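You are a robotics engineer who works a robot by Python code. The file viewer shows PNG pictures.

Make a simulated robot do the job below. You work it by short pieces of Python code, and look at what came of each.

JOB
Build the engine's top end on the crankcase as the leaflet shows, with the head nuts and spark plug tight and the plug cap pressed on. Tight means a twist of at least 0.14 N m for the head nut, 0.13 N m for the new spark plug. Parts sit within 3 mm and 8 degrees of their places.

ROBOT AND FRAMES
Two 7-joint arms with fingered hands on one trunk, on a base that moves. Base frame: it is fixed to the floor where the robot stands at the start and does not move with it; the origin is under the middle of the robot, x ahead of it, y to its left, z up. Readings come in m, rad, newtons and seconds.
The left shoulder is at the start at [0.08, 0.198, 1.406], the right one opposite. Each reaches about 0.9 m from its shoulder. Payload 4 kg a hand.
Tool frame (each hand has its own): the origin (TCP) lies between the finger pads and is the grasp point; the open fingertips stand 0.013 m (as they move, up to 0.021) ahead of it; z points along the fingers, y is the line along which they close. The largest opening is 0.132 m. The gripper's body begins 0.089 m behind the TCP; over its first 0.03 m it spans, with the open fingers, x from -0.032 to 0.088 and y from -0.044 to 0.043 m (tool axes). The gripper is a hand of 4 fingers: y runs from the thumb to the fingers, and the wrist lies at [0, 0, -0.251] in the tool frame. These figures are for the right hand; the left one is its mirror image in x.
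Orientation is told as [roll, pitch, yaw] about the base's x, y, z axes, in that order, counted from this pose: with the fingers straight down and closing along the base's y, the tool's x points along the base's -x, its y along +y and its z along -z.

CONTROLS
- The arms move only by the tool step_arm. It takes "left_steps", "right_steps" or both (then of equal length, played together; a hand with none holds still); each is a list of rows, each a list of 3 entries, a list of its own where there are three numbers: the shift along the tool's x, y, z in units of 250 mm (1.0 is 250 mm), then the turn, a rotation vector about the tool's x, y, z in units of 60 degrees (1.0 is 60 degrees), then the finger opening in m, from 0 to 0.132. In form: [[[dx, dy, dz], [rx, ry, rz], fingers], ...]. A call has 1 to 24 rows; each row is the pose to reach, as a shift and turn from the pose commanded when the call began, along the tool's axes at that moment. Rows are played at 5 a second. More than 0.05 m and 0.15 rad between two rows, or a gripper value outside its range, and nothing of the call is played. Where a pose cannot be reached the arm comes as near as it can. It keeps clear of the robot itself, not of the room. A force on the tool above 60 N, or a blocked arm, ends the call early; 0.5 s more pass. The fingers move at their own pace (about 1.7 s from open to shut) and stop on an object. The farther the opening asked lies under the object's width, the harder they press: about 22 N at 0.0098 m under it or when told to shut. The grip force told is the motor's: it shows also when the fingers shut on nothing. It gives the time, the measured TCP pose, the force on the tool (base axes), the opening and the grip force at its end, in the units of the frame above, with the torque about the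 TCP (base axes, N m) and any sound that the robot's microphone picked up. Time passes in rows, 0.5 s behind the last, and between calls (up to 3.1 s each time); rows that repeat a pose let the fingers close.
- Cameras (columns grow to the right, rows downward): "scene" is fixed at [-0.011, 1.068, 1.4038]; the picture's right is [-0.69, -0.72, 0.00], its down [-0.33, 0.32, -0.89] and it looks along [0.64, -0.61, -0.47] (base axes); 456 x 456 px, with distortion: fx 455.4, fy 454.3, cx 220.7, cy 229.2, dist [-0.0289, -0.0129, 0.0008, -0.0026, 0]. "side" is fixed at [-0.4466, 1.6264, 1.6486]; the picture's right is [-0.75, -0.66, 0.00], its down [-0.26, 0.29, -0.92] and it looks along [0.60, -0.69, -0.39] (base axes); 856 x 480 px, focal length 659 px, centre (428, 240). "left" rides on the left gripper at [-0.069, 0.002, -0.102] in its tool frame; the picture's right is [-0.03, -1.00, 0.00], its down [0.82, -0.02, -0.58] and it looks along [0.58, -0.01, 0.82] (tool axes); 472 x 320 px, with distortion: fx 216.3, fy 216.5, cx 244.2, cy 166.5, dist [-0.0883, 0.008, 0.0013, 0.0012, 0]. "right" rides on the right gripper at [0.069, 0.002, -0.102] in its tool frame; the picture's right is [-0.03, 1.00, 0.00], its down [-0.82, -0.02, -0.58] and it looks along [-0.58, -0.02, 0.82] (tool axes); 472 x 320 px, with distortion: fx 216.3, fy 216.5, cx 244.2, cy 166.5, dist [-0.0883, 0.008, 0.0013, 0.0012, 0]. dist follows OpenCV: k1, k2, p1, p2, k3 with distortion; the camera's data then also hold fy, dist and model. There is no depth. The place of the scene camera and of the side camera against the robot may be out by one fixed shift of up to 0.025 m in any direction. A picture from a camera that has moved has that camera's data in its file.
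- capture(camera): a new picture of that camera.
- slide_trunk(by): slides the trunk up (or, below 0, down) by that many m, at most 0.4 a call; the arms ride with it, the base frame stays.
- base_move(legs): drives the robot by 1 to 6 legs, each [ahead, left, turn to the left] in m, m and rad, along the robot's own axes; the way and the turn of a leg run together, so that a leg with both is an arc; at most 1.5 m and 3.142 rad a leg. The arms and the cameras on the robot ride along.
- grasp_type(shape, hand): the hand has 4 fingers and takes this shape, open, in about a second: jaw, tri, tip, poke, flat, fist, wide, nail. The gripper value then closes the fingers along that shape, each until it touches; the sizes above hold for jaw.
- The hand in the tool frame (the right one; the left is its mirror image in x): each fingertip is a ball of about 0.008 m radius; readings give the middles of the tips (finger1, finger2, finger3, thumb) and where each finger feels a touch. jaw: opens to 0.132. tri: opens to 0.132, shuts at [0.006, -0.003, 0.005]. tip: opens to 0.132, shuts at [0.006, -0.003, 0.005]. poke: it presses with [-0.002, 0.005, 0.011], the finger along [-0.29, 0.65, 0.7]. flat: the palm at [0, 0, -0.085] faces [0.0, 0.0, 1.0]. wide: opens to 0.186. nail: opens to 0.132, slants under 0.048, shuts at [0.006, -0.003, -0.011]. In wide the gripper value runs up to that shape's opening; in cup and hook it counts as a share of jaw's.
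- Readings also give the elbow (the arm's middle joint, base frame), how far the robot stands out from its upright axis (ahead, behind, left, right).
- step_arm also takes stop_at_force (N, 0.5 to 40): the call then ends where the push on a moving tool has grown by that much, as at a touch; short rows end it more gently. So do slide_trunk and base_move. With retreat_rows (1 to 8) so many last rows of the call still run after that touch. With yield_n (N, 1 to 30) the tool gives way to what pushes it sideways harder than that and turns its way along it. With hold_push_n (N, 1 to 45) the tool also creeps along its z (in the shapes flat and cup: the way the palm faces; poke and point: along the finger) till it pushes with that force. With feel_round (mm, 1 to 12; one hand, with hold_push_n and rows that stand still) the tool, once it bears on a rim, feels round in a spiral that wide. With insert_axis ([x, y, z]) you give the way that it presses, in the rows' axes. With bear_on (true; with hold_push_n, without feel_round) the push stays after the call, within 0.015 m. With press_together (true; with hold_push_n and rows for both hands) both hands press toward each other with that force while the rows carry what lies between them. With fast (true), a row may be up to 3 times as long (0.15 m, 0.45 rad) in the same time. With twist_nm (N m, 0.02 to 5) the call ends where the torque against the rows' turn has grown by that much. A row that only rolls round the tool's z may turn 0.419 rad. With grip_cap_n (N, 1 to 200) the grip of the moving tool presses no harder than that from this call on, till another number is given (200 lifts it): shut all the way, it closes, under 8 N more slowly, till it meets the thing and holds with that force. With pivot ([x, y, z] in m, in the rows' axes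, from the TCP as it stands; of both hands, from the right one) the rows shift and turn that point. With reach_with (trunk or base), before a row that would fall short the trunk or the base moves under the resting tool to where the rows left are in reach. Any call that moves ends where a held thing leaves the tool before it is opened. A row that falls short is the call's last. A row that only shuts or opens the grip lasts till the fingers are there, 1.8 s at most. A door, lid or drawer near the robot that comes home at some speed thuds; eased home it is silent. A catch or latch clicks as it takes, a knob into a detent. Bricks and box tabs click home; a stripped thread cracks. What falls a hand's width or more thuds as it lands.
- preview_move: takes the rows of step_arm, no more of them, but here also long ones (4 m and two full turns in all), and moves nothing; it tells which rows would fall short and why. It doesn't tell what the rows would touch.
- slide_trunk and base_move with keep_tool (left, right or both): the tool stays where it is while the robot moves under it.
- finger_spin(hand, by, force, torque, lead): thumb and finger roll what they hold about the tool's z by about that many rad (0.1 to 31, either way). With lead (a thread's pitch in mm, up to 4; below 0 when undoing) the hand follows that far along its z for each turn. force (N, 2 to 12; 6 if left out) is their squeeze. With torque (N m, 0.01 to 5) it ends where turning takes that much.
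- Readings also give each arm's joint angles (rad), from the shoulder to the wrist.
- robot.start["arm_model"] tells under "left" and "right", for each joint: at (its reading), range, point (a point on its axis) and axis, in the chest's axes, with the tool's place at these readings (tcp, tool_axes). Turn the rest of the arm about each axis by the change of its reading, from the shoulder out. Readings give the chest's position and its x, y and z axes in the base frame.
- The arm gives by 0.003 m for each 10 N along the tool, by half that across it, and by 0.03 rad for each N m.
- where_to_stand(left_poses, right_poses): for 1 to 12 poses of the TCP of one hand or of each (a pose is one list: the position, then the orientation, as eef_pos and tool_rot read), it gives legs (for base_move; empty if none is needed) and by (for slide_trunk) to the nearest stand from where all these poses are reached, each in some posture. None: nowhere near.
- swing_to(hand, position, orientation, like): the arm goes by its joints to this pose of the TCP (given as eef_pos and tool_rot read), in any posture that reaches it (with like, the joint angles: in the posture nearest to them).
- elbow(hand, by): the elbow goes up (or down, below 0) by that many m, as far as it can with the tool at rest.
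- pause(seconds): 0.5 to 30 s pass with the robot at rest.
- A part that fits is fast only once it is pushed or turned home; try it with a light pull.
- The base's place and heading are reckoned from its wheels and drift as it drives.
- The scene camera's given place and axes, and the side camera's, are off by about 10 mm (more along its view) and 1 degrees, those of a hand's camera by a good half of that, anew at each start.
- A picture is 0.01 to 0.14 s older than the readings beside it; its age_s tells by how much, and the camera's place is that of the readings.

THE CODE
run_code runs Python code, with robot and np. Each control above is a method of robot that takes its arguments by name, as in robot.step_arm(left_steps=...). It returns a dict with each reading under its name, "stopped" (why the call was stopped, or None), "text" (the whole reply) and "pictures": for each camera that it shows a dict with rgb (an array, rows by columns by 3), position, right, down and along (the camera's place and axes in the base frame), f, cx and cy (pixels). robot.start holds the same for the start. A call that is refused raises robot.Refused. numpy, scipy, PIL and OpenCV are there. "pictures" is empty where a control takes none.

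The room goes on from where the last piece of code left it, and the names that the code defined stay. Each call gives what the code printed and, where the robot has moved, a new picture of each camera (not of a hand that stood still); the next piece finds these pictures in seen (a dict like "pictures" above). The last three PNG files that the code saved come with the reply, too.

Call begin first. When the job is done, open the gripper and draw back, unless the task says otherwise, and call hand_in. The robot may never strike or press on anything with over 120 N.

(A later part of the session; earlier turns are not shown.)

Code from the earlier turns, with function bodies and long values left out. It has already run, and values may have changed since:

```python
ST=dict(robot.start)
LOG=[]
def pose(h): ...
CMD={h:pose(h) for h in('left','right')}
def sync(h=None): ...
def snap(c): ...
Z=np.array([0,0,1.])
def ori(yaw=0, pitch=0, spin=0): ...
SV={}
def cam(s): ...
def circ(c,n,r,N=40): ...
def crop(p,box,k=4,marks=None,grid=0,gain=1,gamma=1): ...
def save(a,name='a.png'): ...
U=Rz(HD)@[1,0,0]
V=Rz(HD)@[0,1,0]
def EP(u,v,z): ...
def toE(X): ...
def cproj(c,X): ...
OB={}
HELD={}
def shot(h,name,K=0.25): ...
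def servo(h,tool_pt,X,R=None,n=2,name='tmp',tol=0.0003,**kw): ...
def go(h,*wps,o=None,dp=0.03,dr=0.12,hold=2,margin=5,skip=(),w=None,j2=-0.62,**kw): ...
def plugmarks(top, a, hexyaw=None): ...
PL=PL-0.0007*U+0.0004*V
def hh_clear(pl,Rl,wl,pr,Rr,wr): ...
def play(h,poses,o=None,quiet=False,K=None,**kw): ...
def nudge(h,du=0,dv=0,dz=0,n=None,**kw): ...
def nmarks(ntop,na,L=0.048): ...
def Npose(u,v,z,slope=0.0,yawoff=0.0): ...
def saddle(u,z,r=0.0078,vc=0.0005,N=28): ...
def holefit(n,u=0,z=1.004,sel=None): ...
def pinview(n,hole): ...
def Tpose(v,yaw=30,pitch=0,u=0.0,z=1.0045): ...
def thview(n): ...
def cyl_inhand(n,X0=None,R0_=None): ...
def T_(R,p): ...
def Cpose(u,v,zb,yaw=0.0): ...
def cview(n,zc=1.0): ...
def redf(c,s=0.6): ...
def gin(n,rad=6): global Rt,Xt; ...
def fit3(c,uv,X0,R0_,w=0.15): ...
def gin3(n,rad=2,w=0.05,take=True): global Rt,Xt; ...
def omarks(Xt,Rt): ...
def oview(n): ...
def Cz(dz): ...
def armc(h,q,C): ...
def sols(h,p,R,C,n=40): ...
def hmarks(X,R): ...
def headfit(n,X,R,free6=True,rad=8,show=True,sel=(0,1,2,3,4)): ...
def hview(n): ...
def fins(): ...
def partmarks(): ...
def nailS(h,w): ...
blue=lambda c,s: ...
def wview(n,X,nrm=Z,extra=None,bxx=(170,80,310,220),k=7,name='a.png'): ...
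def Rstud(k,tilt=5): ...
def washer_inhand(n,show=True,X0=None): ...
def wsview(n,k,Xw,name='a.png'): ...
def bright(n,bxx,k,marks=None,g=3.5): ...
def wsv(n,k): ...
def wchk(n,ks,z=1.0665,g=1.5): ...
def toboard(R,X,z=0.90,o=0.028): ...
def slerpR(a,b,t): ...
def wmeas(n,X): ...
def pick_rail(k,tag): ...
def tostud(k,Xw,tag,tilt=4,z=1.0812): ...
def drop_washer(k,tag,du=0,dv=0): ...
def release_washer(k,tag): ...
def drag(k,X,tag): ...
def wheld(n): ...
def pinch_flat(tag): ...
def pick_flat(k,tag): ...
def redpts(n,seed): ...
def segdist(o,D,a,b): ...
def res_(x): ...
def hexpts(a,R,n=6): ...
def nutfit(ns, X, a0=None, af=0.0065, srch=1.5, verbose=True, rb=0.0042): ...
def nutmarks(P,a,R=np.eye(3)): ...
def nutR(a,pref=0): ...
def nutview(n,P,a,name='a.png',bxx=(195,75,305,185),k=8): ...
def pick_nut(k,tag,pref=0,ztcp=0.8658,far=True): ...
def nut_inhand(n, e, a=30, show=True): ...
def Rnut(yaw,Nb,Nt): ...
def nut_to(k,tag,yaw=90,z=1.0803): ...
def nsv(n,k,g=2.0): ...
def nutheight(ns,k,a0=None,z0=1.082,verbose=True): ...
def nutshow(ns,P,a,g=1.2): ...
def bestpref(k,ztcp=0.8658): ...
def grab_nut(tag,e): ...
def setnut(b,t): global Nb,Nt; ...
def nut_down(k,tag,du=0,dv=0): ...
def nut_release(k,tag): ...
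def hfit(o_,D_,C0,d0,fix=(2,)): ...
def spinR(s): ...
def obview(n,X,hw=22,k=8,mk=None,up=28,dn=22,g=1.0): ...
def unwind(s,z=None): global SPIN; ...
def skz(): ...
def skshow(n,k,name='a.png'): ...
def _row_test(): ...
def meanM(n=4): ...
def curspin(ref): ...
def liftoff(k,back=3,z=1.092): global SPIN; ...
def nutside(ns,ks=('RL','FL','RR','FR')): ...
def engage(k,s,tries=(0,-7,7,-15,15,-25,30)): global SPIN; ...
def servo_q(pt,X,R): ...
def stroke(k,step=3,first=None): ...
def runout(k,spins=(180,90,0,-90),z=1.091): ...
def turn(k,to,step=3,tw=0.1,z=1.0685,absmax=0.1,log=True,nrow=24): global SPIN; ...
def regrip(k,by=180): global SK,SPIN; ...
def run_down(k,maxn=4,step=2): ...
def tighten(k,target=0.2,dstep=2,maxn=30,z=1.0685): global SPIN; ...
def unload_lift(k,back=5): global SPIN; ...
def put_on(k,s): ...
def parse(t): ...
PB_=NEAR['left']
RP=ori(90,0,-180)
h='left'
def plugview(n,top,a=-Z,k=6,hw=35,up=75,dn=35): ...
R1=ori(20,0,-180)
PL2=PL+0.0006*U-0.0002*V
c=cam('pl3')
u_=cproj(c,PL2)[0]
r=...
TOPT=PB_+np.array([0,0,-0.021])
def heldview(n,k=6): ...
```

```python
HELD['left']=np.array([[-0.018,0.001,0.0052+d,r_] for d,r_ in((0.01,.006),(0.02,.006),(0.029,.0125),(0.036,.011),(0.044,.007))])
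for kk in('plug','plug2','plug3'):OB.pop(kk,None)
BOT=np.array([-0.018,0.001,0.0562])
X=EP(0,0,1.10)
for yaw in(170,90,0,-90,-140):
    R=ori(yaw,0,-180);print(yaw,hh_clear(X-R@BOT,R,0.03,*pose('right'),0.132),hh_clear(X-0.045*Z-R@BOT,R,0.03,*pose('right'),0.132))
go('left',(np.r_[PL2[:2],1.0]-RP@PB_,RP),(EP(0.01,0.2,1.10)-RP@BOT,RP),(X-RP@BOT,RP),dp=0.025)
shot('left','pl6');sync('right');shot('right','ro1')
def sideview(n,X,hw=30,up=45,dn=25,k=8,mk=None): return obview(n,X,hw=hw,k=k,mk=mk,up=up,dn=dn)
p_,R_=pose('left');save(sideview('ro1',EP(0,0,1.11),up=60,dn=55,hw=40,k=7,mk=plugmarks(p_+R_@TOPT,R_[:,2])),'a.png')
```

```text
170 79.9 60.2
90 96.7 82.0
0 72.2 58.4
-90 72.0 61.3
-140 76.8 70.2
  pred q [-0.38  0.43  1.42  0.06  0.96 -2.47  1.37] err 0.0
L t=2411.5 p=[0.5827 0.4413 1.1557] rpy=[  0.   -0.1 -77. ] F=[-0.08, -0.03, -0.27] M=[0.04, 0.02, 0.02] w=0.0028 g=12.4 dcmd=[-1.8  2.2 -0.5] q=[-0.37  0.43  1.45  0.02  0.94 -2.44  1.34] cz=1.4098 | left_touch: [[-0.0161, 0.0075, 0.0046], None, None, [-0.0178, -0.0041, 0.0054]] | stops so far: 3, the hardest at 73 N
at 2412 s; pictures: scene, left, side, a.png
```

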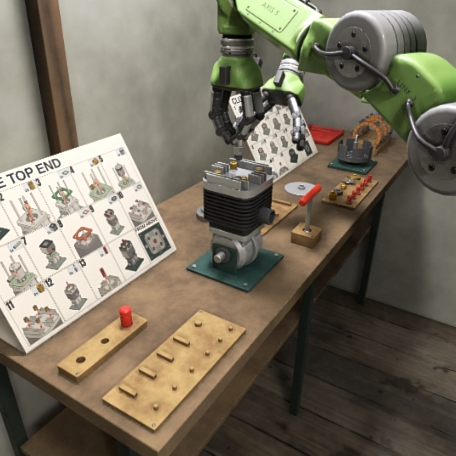

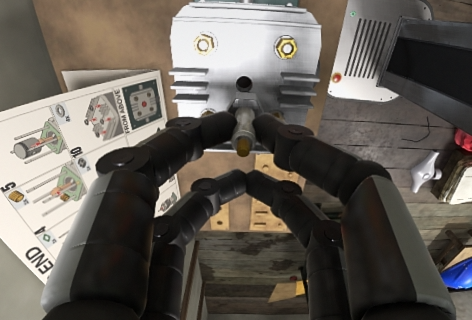

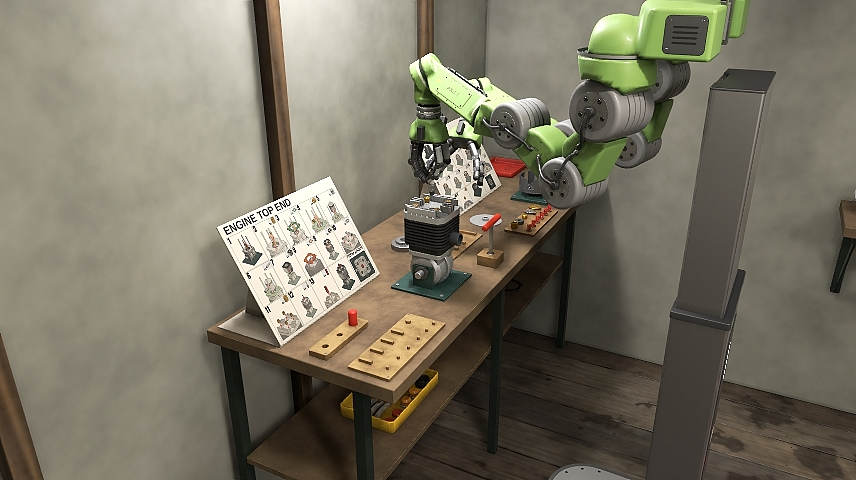

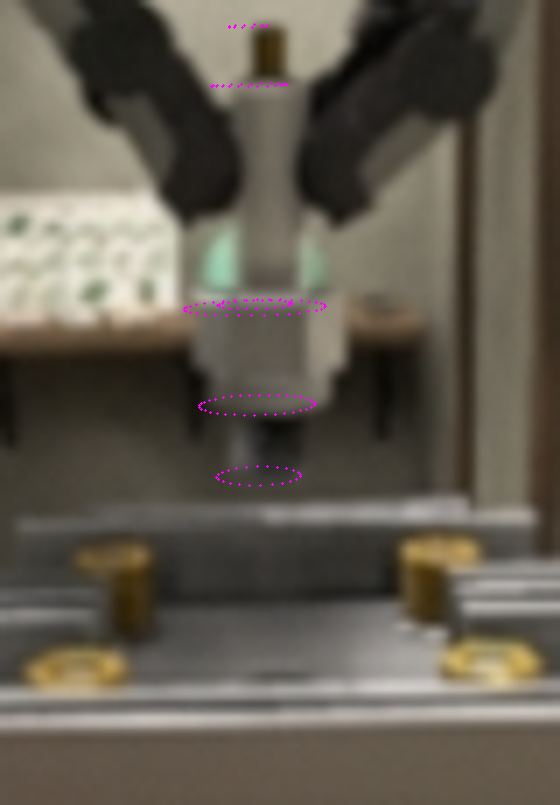

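```python
YAW=90
def RL_(y):return ori(y,0,-180)
def lspin(y,pt,X,Rf=None,step=15,**kw):
    global YAW
    Rf=Rf or RL_
    n=max(1,int(np.ceil(abs(y-YAW)/step)));ps=[]
    for i in range(n):
        R=Rf(YAW+(y-YAW)*(i+1)/n);ps.append((X-R@pt,R))
    r=play('left',ps+ps[-1:]*2,quiet=True,**kw);YAW=y;return r
X=EP(0,0,1.105);ims=[]
for y in(90,0,-90,165):
    lspin(y,PB_+[0,0,0.051],X,step=8);servo_q(PB_+[0,0,0.051],X,RL_(y));shot('left',f'lp{y}');shot('right',f'rp{y}');p_,R_=cam(f'lp{y}')['tp']
    print(y,ST['left_joint angles'],((toE(p_+R_@(PB_+[0,0,0.051])))*1000).round(1))
    ims.append(sideview(f'rp{y}',EP(0,0,1.14),up=42,dn=40,hw=18,k=9,mk=plugmarks(p_+R_@TOPT,R_[:,2])))
save(bright(np.hstack(ims)) if False else np.hstack(ims),'a.png')
```

```text
90 [-0.377, 0.463, 1.429, 0.021, 0.956, -2.463, 1.36] [  -0.1   -1.5 1104.8]
0 [-0.391, 0.56, 1.114, 0.328, 1.112, -2.655, -0.042] [  -0.2    0.7 1105.2]
-90 [-0.436, 0.496, 1.121, 0.391, 1.14, -2.688, -1.543] [   0.     0.1 1104.5]
165 [-0.408, 0.403, 1.501, 0.019, 0.977, -2.48, 2.716] [   0.1   -0.1 1105. ]
at 2431 s; pictures: scene, left, side, a.png
```

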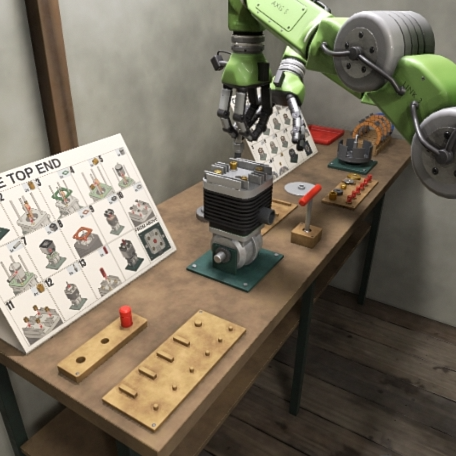

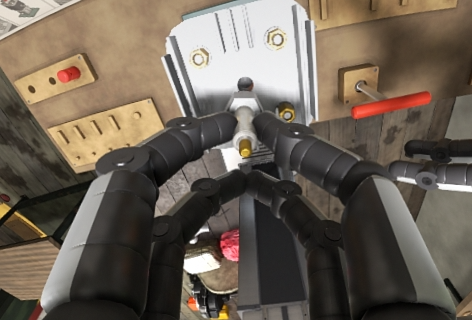

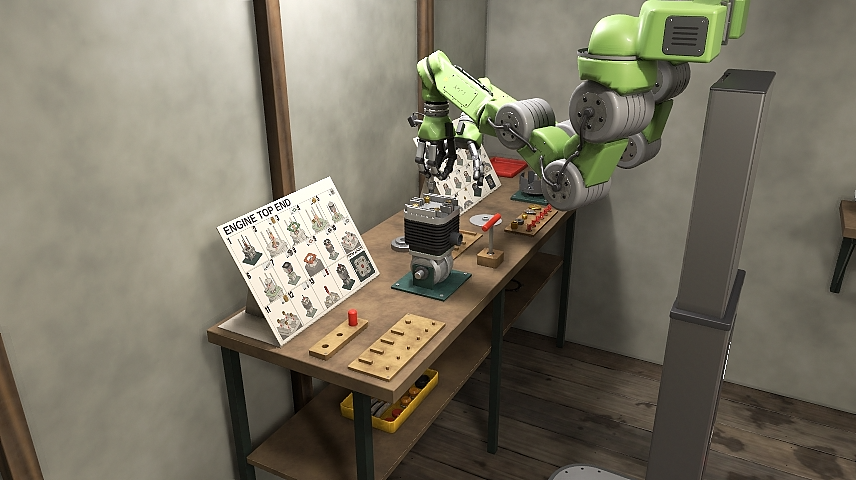

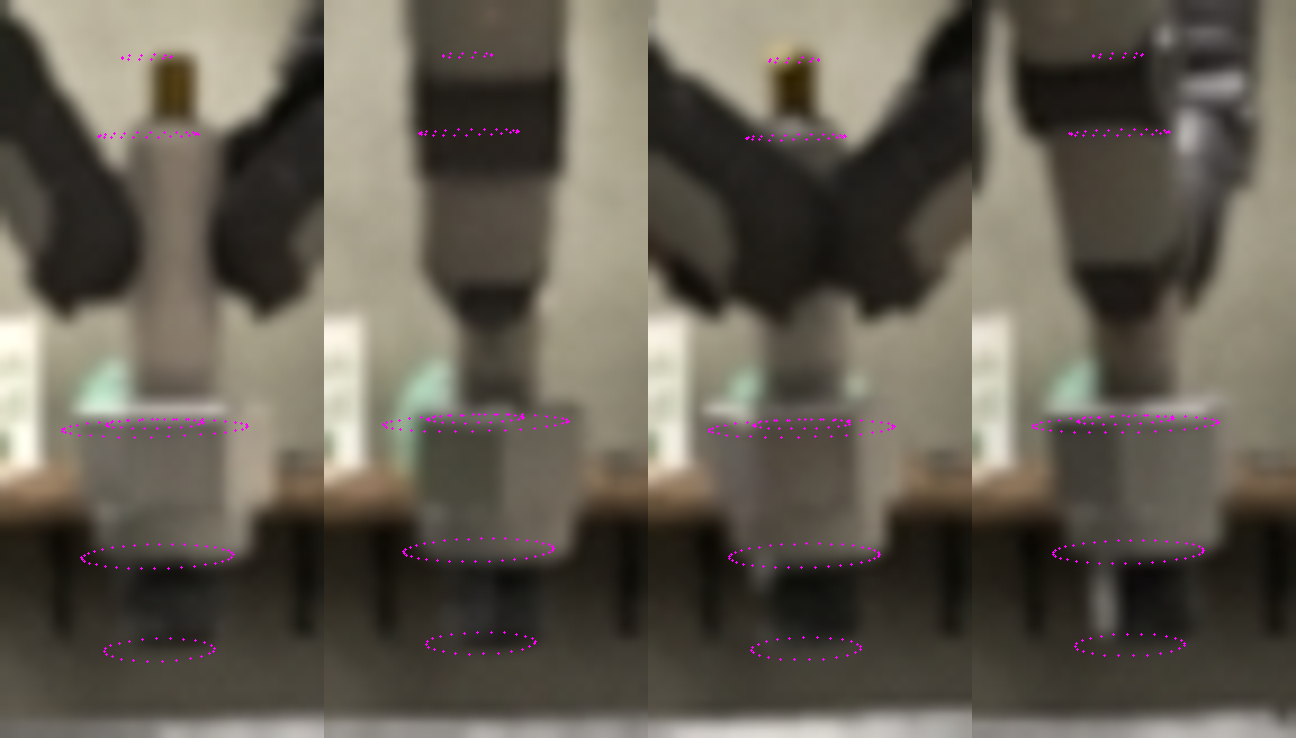

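```python
H0=EP(0,0,1.064);ims=[]
for n in('pl6','lp90','lp0','lp-90','lp165'):
    c=cam(n);u_=cproj(c,H0)[0];ims.append(crop(SV[n],(u_[0]-16,u_[1]-18,u_[0]+16,u_[1]+22),8,marks=cproj(c,circ(H0,Z,0.007,20))))
save(np.hstack(ims),'a.png')
```

```text
at 2431 s; pictures: a.png
```

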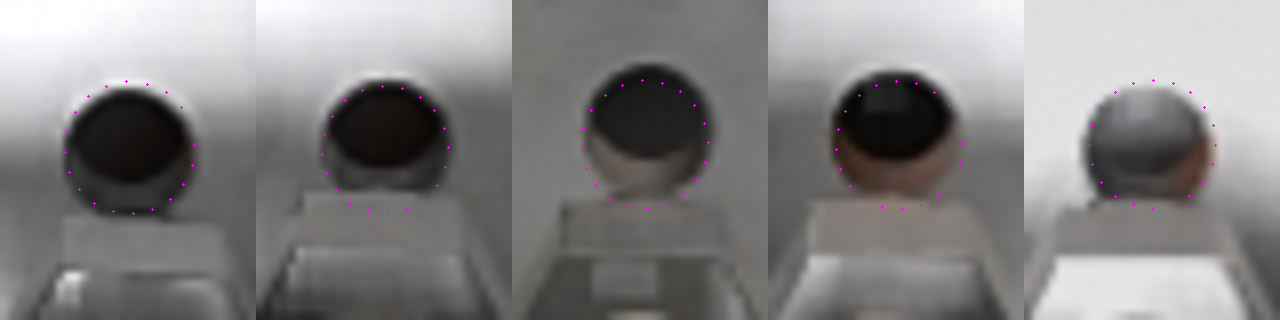

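```python
BOT=np.array([-0.0175,0.0004,0.0560]);H0=EP(-0.0005,-0.0001,1.064)
pr,Rr=EP(0,-0.115,1.145),ori(90,35,0)
print([hh_clear(H0-0.012*Z-RL_(y)@BOT,RL_(y),0.03,pr,Rr,0.132) for y in range(165,-160,-30)])
go('right',(pr,Rr),quiet=True)
R=RL_(YAW)
go('left',(H0+0.012*Z-R@BOT,R),dp=0.008,quiet=True,margin=3)
servo_q(BOT,H0+0.003*Z,R);shot('left','lq0');shot('right','rq0')
def pview(name='a.png',n='rq0',k=10):
    shot('right',n);p_,R_=pose('left');b=p_+R_@BOT
    im=sideview(n,EP(0,0,1.064),up=55,dn=14,hw=32,k=k,mk=np.r_[circ(H0,Z,0.007,16),circ(b,Z,0.007,16)])
    if name:save(im,name)
    print('plug bottom',((toE(b)-toE(H0))*1000).round(1));return im
pview();
```

```text
[47.8, 56.6, 58.1, 57.8, 57.1, 48.2, 48.9, 56.8, 44.2, 44.8, 57.3]
plug bottom [1.  0.8 3. ]
at 2435 s; pictures: scene, right, left, side, a.png
```

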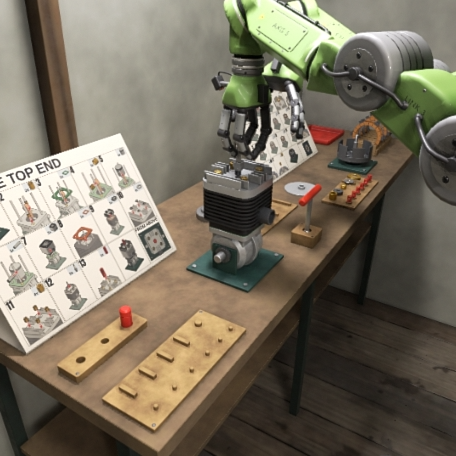

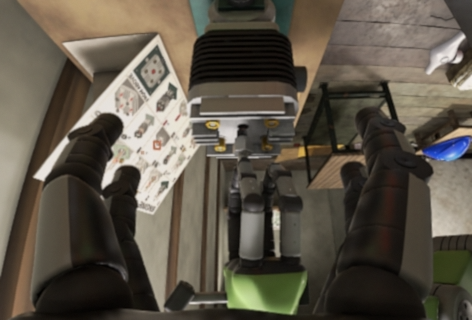

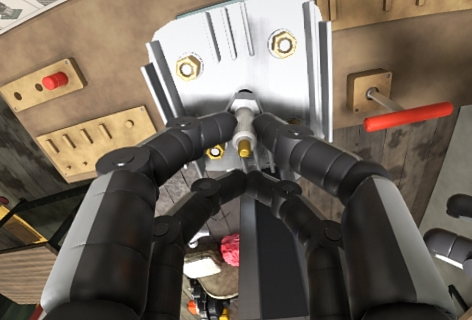

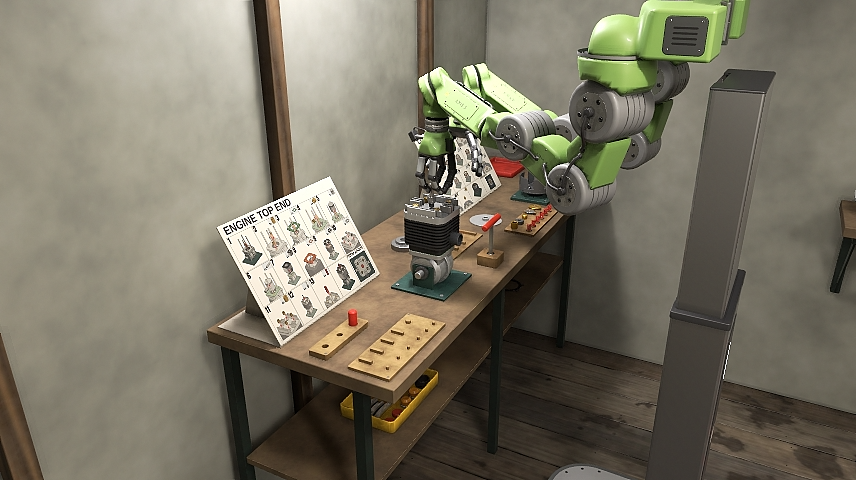

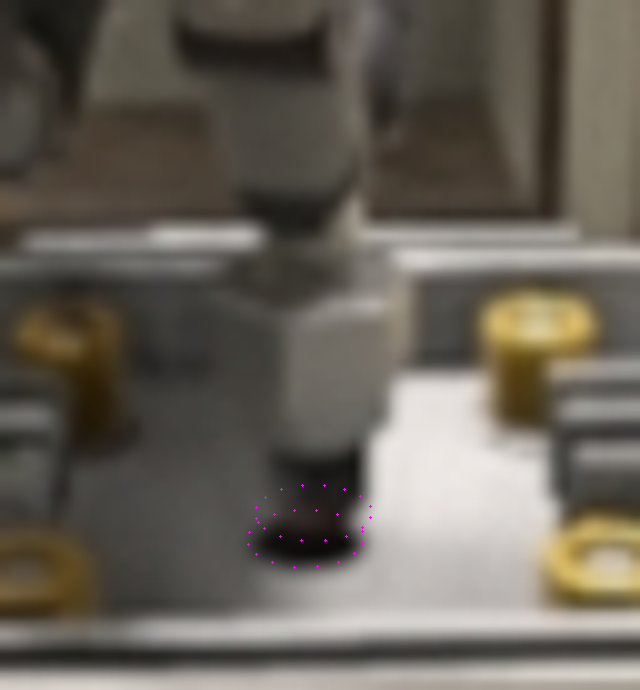

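```python
sync('left');nudge(h,du=-0.0013,dv=-0.0007,n=1,quiet=True,K=0);a1=pview(None)
r=nudge(h,dz=-0.014,n=14,stop_at_force=2);a2=pview(None);save(np.hstack([a1,a2]),'a.png')
```

```text
plug bottom [-1.2 -0.5  1.7]
L t=2437.9 p=[0.5702 0.4205 1.114 ] rpy=[ 0.  -0.2 -2.2] F=[0.3, 0.4, -0.6] M=[-0.01, -0.01, -0.01] w=0.0 g=8.8 dcmd=[-0.9 -1.3  5. ] q=[-0.42  0.3   1.46  0.11  0.88 -2.36  2.64] cz=1.4079 STOP: stopped in row 9 (left hand): the held thing left the tool; the commanded pose is now the measured one | stops so far: 3, the hardest at 73 N
plug bottom [-1.4 -1.1 -5.9]
at 2438 s; pictures: scene, left, side, a.png
```

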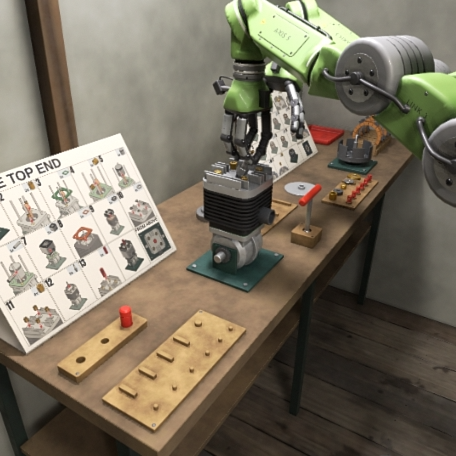

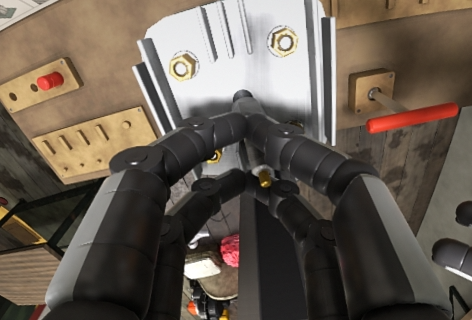

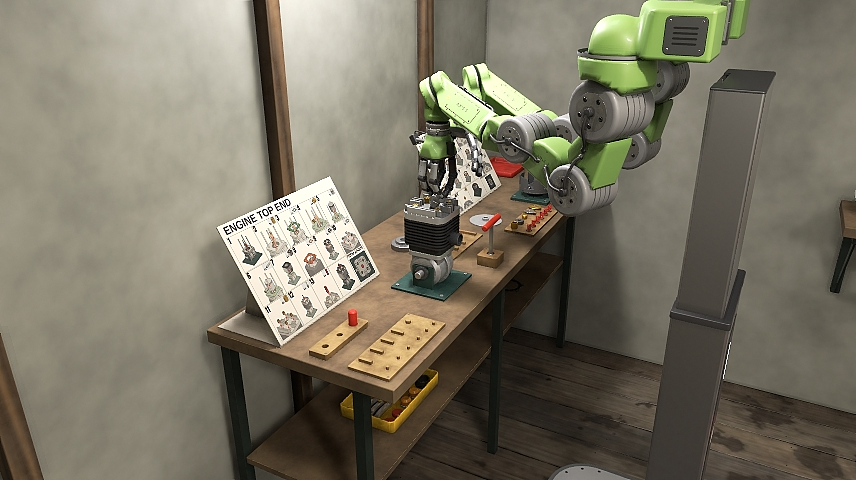

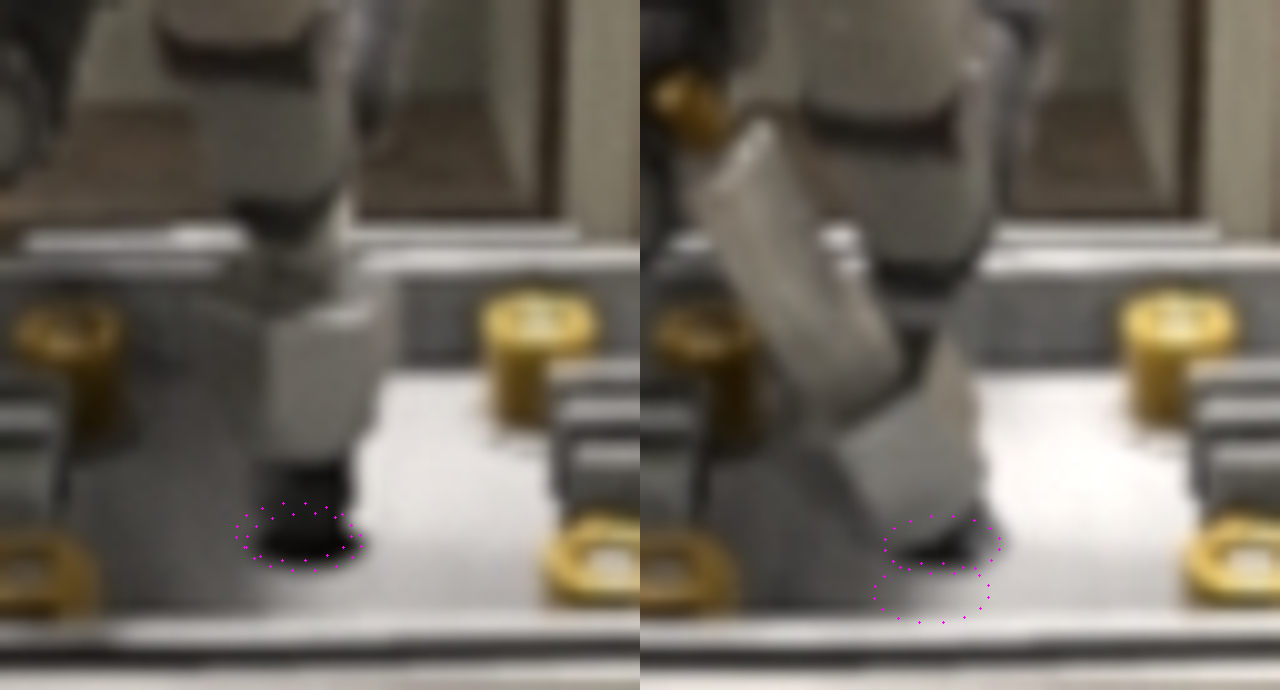

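```python
shot('left','s0',K=0);shot('right','s0r',K=0)
save(crop(SV['s0'],(190,80,310,210),7,gamma=0.6,grid=10),'a.png')
c=cam('s0r');u_=cproj(c,H0)[0];print(u_)
save(crop(SV['s0r'],(u_[0]-45,u_[1]-15,u_[0]+65,u_[1]+85),8,gamma=0.6,grid=10),'b.png')
p=snap('side');a1=crop(p,(410,165,465,220),10,gamma=0.7);p=snap('scene');a2=crop(p,(215,130,270,185),10,gamma=0.7);save(np.hstack([a1,a2]),'c.png')
print(LOG[-3:])
```

```text
[243.3197 126.1439]
["time: 2434.9\nleft_eef_pos: [0.5722, 0.4228, 1.123]\nleft_tool_rot: [0.0, -0.002, -0.037]\nleft_force: [0.2, -0.2, -0.3]\nleft_mean force: [0.03, 0.33, -0.46]\nleft_wrist_torque: [0.05, 0.01, -0.03]\nleft_gripper_width: 0.0031\nleft_grip_force: 11.7\nleft_shape: jaw\nleft_fingertips: [[-0.0179, 0.012, 0.0047], [0.0187, 0.0047, 0.004], [0.0179, -0.0058, 0.0032], [-0.0176, -0.0098, 0.0054]]\nleft_touch: [[-0.0162, 0.0069, 0.0056], -, -, [-0.0171, -0.0041, 0.0051]]\nleft_joint angles: [-0.414, 0.321, 1.456, 0.098, 0.899, -2.384, 2.648]\nleft_elbow: [0.2729, 0.4887, 1.3199]\nright_eef_pos: [0.6154, 0.3103, 1.1463]\nright_tool_rot: [-0.006, -0.617, 1.792]\nright_force: [1.1, -0.9, -0.1]\nright_mean force: [0.47, 0.33, 0.44]\nright_wrist_torque: [0.0, 0.03, 0.03]\nright_gripper_width: 0.1309\nright_grip_force: 0.1\nright_shape: jaw\nright_fingertips: [[0.0184, 0.073, 0.0053], [-0.0181, 0.073, 0.0053], [-0.0182, -0.0745, 0.0067], [0.018, -0.0739, 0.0048]]\nright_joint angles: [0.15, 0.216, 1.169, 0.653, 2.616, 2.777, -1.066]\nright_elbow: [0.3509, 0.1532, 1.2504]\nleft joints allow a turn about the tool's z of: [5.934, -0.349]\ntrunk travel left (down, up): [-0.818, 0.022]\nrobot x, y, heading: [0.0264, 0.3229, 0.196]\nstands out: [0.656, 0.275, 0.286, 0.332]\nchest position: [0.0325, 0.3213, 1.4079]\nchest axes: [[0.9803, 0.1976, -0.003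], [-0.1976, 0.9803, 0.0007], [0.0031, -0.0001, 1.0]]\nstops so far: 3, the hardest at 73 N", "time: 2435.6\nleft_eef_pos: [0.5704, 0.4211, 1.1217]\nleft_tool_rot: [0.0, -0.002, -0.037]\nleft_force: [-0.3, -0.8, -0.7]\nleft_mean force: [-0.06, 0.27, -0.56]\nleft_wrist_torque: [0.01, 0.0, -0.02]\nleft_gripper_width: 0.0031\nleft_grip_force: 12.2\nleft_shape: jaw\nleft_fingertips: [[-0.0179, 0.012, 0.0047], [0.0187, 0.0047, 0.004], [0.0179, -0.0058, 0.0032], [-0.0176, -0.0098, 0.0054]]\nleft_touch: [[-0.0177, 0.0069, 0.0054], -, -, [-0.0173, -0.0042, 0.0048]]\nleft_joint angles: [-0.417, 0.312, 1.464, 0.099, 0.899, -2.384, 2.649]\nleft_elbow: [0.2723, 0.4876, 1.3212]\nright_eef_pos: [0.6153, 0.3103, 1.1464]\nright_tool_rot: [-0.006, -0.617, 1.792]\nright_force: [0.3, 0.0, 0.7]\nright_mean force: [-0.26, 0.17, -0.11]\nright_wrist_torque: [0.01, 0.02, -0.01]\nright_gripper_width: 0.1309\nright_grip_force: 0.1\nright_shape: jaw\nright_fingertips: [[0.0184, 0.073, 0.0053], [-0.0181, 0.073, 0.0053], [-0.0182, -0.0745, 0.0067], [0.018, -0.0739, 0.0048]]\nright_joint angles: [0.15, 0.216, 1.169, 0.653, 2.616, 2.777, -1.066]\nright_elbow: [0.3509, 0.1532, 1.2504]\nleft joints allow a turn about the tool's z of: [5.934, -0.349]\ntrunk travel left (down, up): [-0.818, 0.022]\nrobot x, y, heading: [0.0264, 0.3229, 0.196]\nstands out: [0.656, 0.275, 0.286, 0.332]\nchest position: [0.0324, 0.3212, 1.4079]\nchest axes: [[0.9803, 0.1976, -0.0029], [-0.1976, 0.9803, 0.0007], [0.003, -0.0002, 1.0]]\nstops so far: 3, the hardest at 73 N", "time: 2437.9\nleft_eef_pos: [0.5702, 0.4205, 1.114]\nleft_tool_rot: [0.0, -0.004, -0.038]\nleft_force: [0.3, 0.4, -0.6]\nleft_wrist_torque: [-0.01, -0.01, -0.01]\nleft_gripper_width: 0.0\nleft_grip_force: 8.8\nleft_shape: jaw\nleft_fingertips: [[-0.0183,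 0.006, 0.0058], [0.0179, 0.0052, 0.0061], [0.018, -0.0057, 0.006], [-0.0183, -0.0048, 0.0059]]\nleft_joint angles: [-0.417, 0.295, 1.456, 0.113, 0.883, -2.363, 2.635]\nleft_elbow: [0.2704, 0.4852, 1.3141]\nright_eef_pos: [0.6153, 0.3103, 1.1464]\nright_tool_rot: [-0.006, -0.617, 1.792]\nright_force: [-0.5, -0.1, 0.0]\nright_wrist_torque: [0.01, 0.03, -0.01]\nright_gripper_width: 0.1309\nright_grip_force: 0.1\nright_shape: jaw\nright_fingertips: [[0.0184, 0.073, 0.0053], [-0.0181, 0.073, 0.0053], [-0.0182, -0.0745, 0.0067], [0.018, -0.0739, 0.0048]]\nright_joint angles: [0.15, 0.216, 1.169, 0.653, 2.616, 2.777, -1.066]\nright_elbow: [0.3509, 0.1532, 1.2504]\nleft joints allow a turn about the tool's z of: [5.934, -0.349]\ntrunk travel left (down, up): [-0.818, 0.022]\nrobot x, y, heading: [0.0264, 0.323, 0.196]\nstands out: [0.656, 0.275, 0.286, 0.332]\nchest position: [0.0324, 0.3212, 1.4079]\nchest axes: [[0.9803, 0.1976, -0.0029], [-0.1976, 0.9803, 0.0007], [0.003, -0.0001, 1.0]]\nstops so far: 3, the hardest at 73 N\nstopped in row 9 (left hand): the held thing left the tool; the commanded pose is now the measured one"]
at 2438 s; pictures: a.png, b.png, c.png
```

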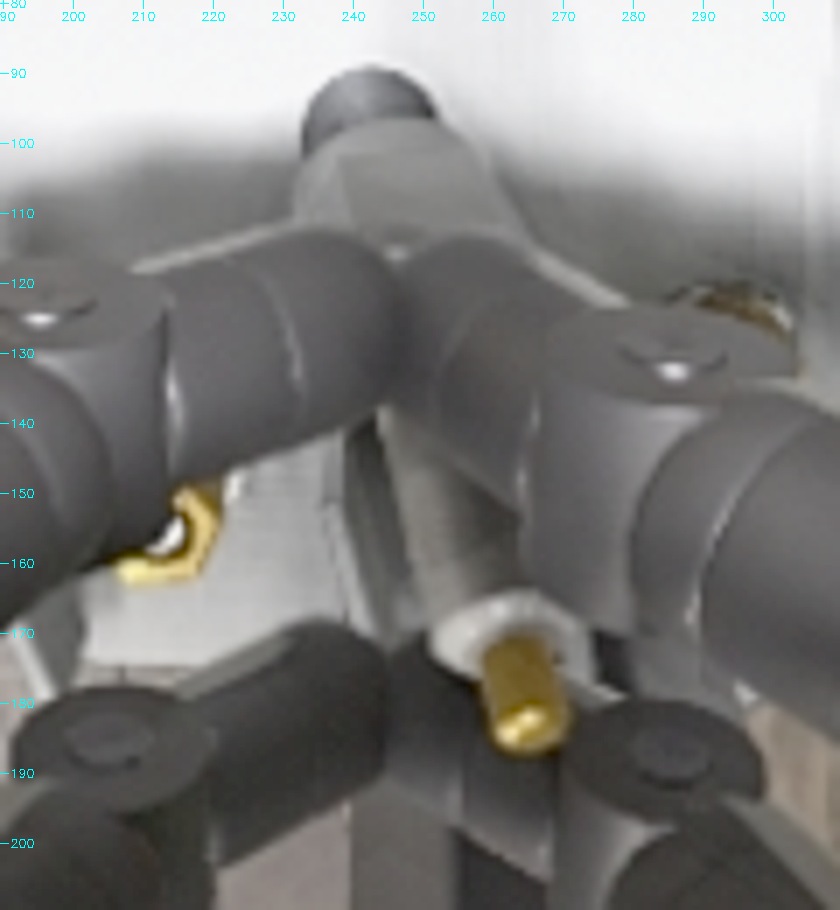

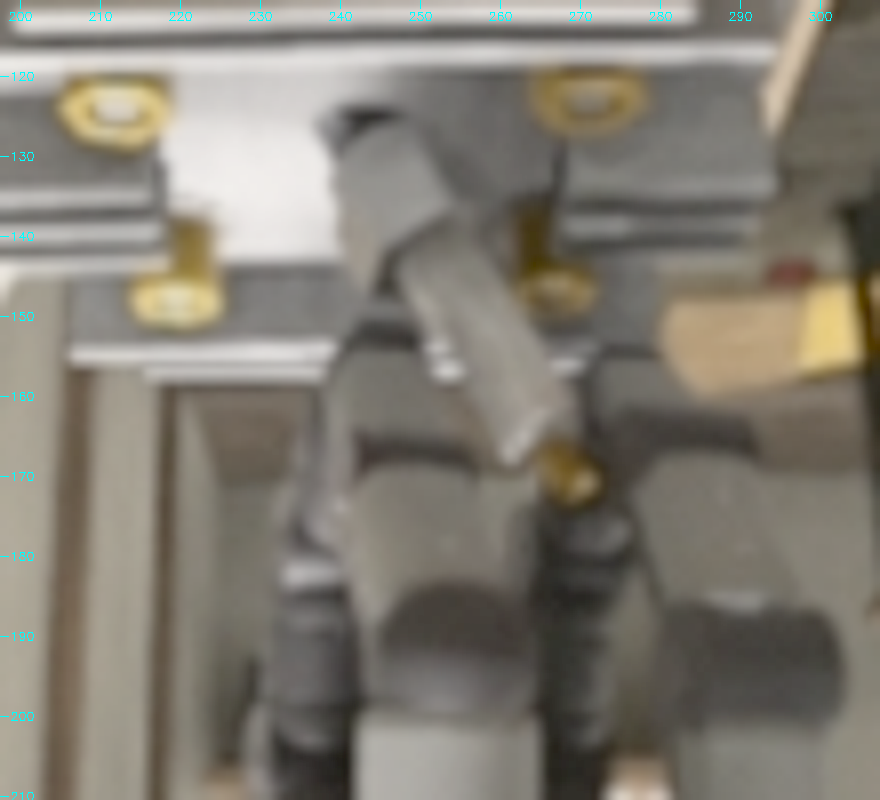

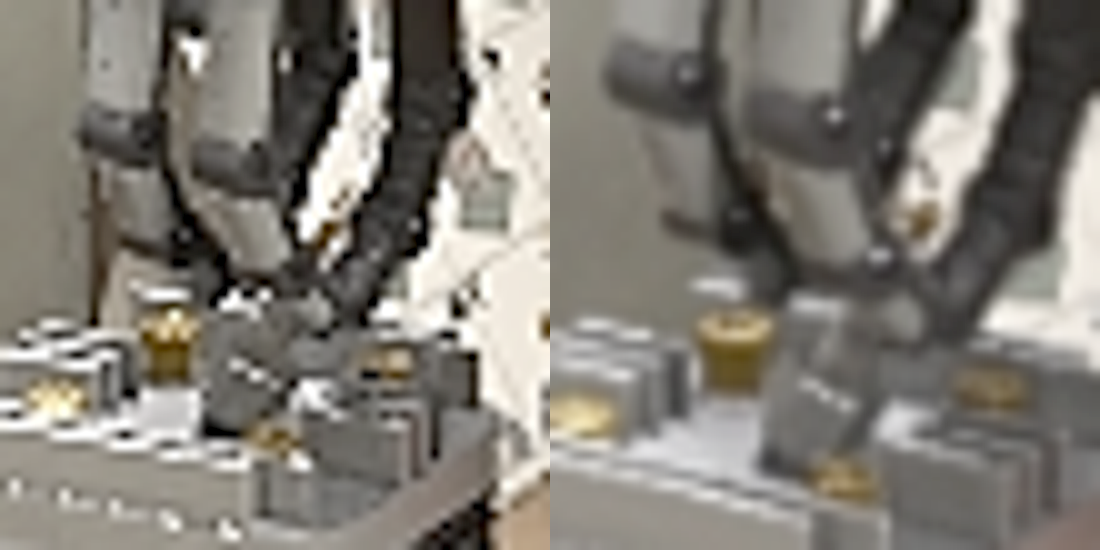

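```python
cl,cr=cam('s0'),cam('s0r')
from scipy.optimize import least_squares
def plugfit(obs,x0):
    def f(x):
        top=x[:3];a=np.r_[x[3],x[4],-1.];a/=np.linalg.norm(a)
        return np.concatenate([cproj(c,top+a*d)[0]-np.array(uv) for c,d,uv in obs])
    s=least_squares(f,x0);top=s.x[:3];a=np.r_[s.x[3],s.x[4],-1.];a/=np.linalg.norm(a);return top,a,s.fun
top,a,res=plugfit([(cl,0,(264.3,183.3)),(cl,0.009,(262.5,170.5)),(cr,0,(269.5,171)),(cr,0.009,(264.5,164.5)),(cr,0.044,(250,140.5)),(cl,0.060,(245,107))],np.r_[EP(-0.025,-0.01,1.12),0.4,0.2])
print(toE(top),toE(top+a*0.072),toE(top+a*0.06),np.degrees(np.arccos(-a[2])),res.round(1))
p_,R_=cl['tp'];print('tool',R_.T@(top-p_),R_.T@a)
save(crop(SV['s0'],(190,80,310,210),7,gamma=0.6,marks=cproj(cl,plugmarks(top,a))),'a.png')
save(crop(SV['s0r'],(220,112,290,185),10,gamma=0.6,marks=cproj(cr,plugmarks(top,a))),'b.png')
```

```text
[-0.0283 -0.0065  1.1241] [ 0.0018 -0.      1.0591] [-0.0032 -0.0011  1.0699] 25.364938549380774 [ 0.9  0.3 -1.  -1.1  0.   0.9  1.1  0.6  1.5 -0.1 -0.1 -0.8]
tool [ 0.0067 -0.0109 -0.0105] [-0.3783  0.1949  0.9049]
at 2438 s; pictures: a.png, b.png
```

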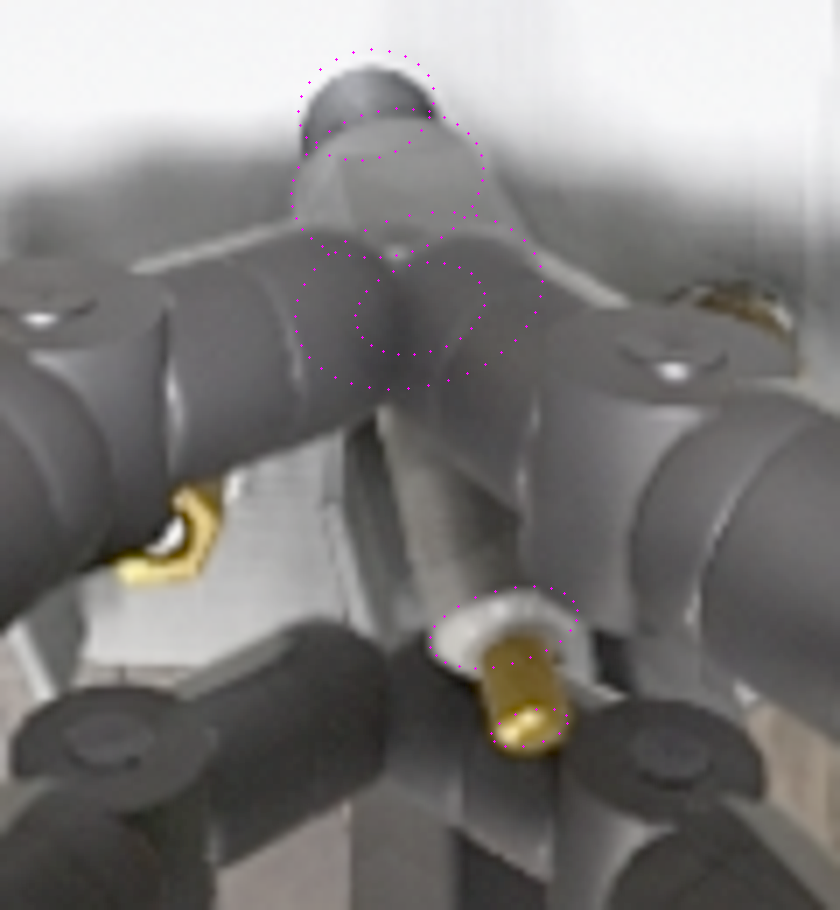

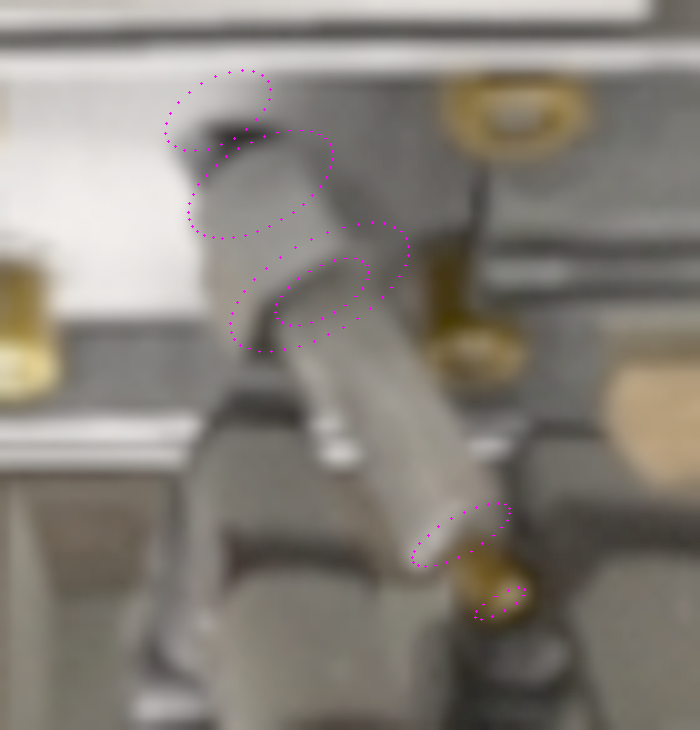

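```python
HELD['left']=None
def both(n,k=7):
    shot('left',n,K=0);shot('right',n+'r',K=0)
    a1=crop(SV[n],(205,85,295,200),k,gamma=0.6,grid=10);a2=crop(SV[n+'r'],(205,85,295,200),k,gamma=0.6,grid=10)
    save(np.hstack([a1,a2]),'a.png')
sync('left');r=nudge(h,du=0.006,dv=0.0018,n=8,stop_at_force=1.5);both('s1')
```

```text
L t=2440.4 p=[0.5762 0.4222 1.1144] rpy=[ 0.  -0.1 -2.1] F=[0.06, -0.01, -0.22] M=[0.01, -0.03, 0.0] w=0.0 g=12.3 dcmd=[ 0.6 -1.4  0.4] q=[-0.41  0.32  1.43  0.11  0.88 -2.36  2.62] cz=1.4079 | stops so far: 3, the hardest at 73 N
at 2440 s; pictures: scene, left, side, a.png
```

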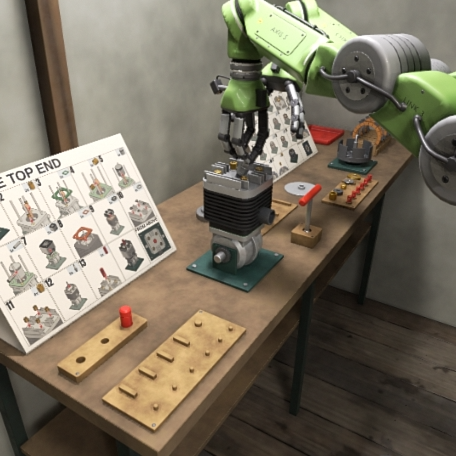

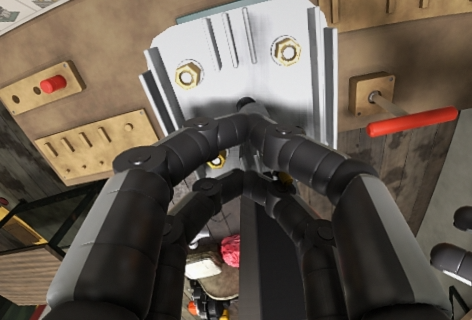

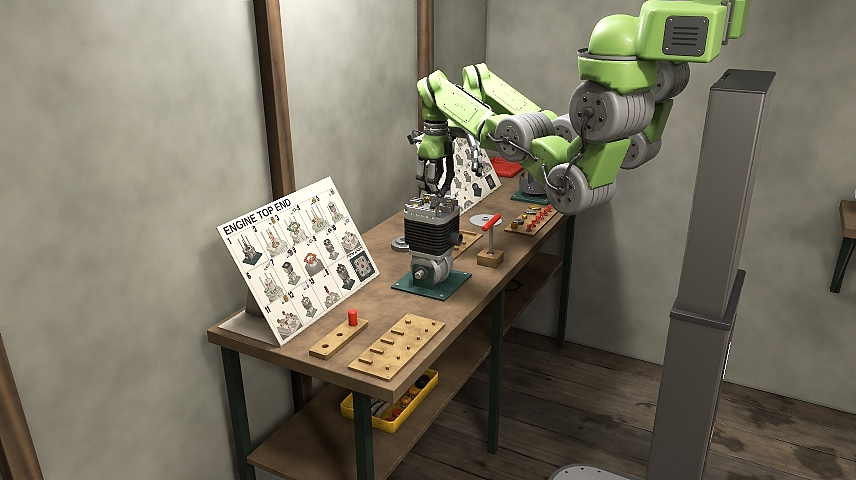

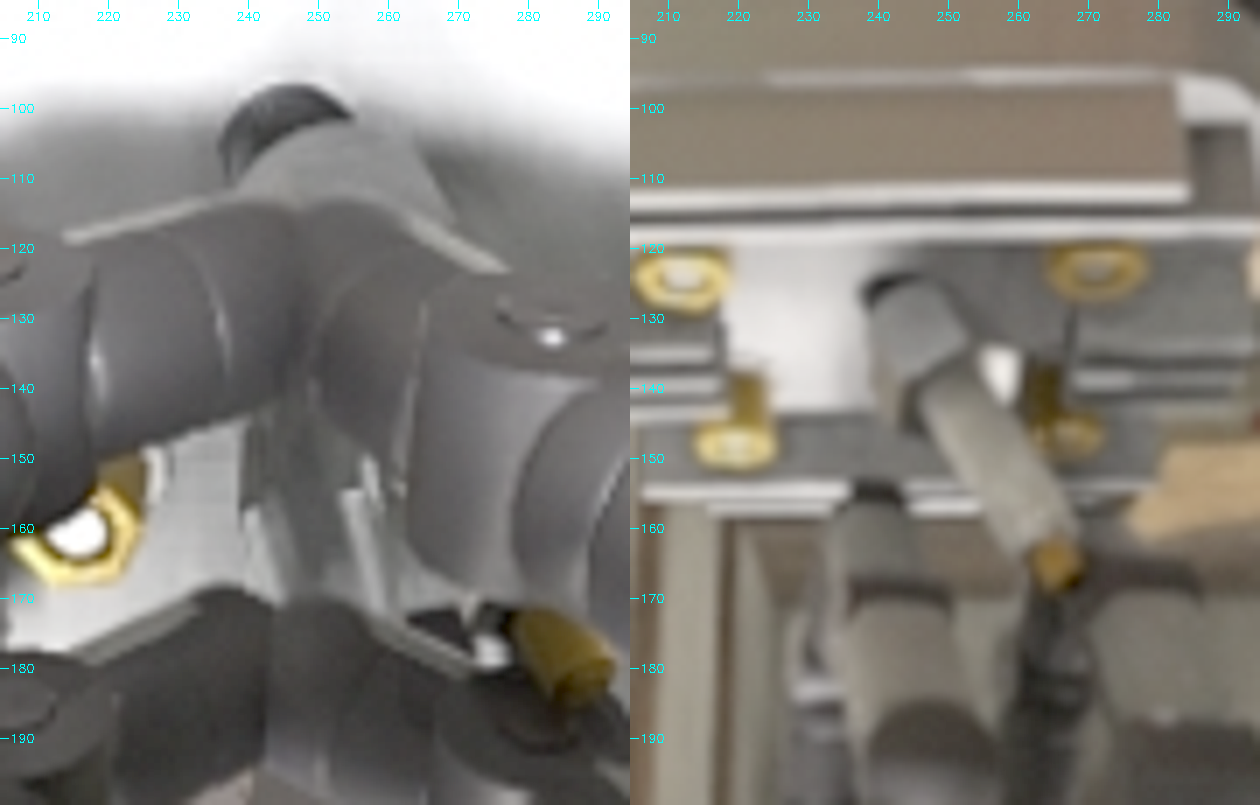

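```python
cl,cr=cam('s1'),cam('s1r')
top,a,res=plugfit([(cl,0,(288,181.5)),(cl,0.009,(281,172)),(cr,0,(265.5,165.5)),(cr,0.009,(262.5,160)),(cr,0.044,(249.5,138.5)),(cl,0.060,(252,113))],np.r_[EP(-0.025,-0.015,1.12),0.4,0.3])
print(toE(top),toE(top+a*0.072),toE(top+a*0.06),np.degrees(np.arccos(-a[2])),res.round(1))
p_,R_=cl['tp'];print('tool',R_.T@(top-p_),R_.T@a)
save(np.hstack([crop(SV['s1'],(220,85,310,200),7,gamma=0.6,marks=cproj(cl,plugmarks(top,a))),crop(SV['s1r'],(205,85,295,200),7,gamma=0.6,marks=cproj(cr,plugmarks(top,a)))]),'a.png')
p=snap('side');a1=crop(p,(410,165,465,220),10,gamma=0.7);p=snap('scene');a2=crop(p,(215,130,270,185),10,gamma=0.7);save(np.hstack([a1,a2]),'c.png')
print(ST['left_fingertips'])
```

```text
[-0.0254 -0.0174  1.123 ] [ 0.0014 -0.0004  1.0584] [-0.0031 -0.0032  1.0691] 26.140816640322154 [-0.1  0.4  0.3 -2.9  2.   2.2  1.3  1.1  1.3 -0.5 -0.5 -0.4]
tool [ 0.0068 -0.0235 -0.0084] [-0.2963  0.3244  0.8983]
[[-0.0182, 0.0033, 0.004], [0.0178, 0.0046, 0.0048], [0.018, -0.0031, 0.0054], [-0.0184, -0.0041, 0.0042]]
at 2440 s; pictures: a.png, c.png
```

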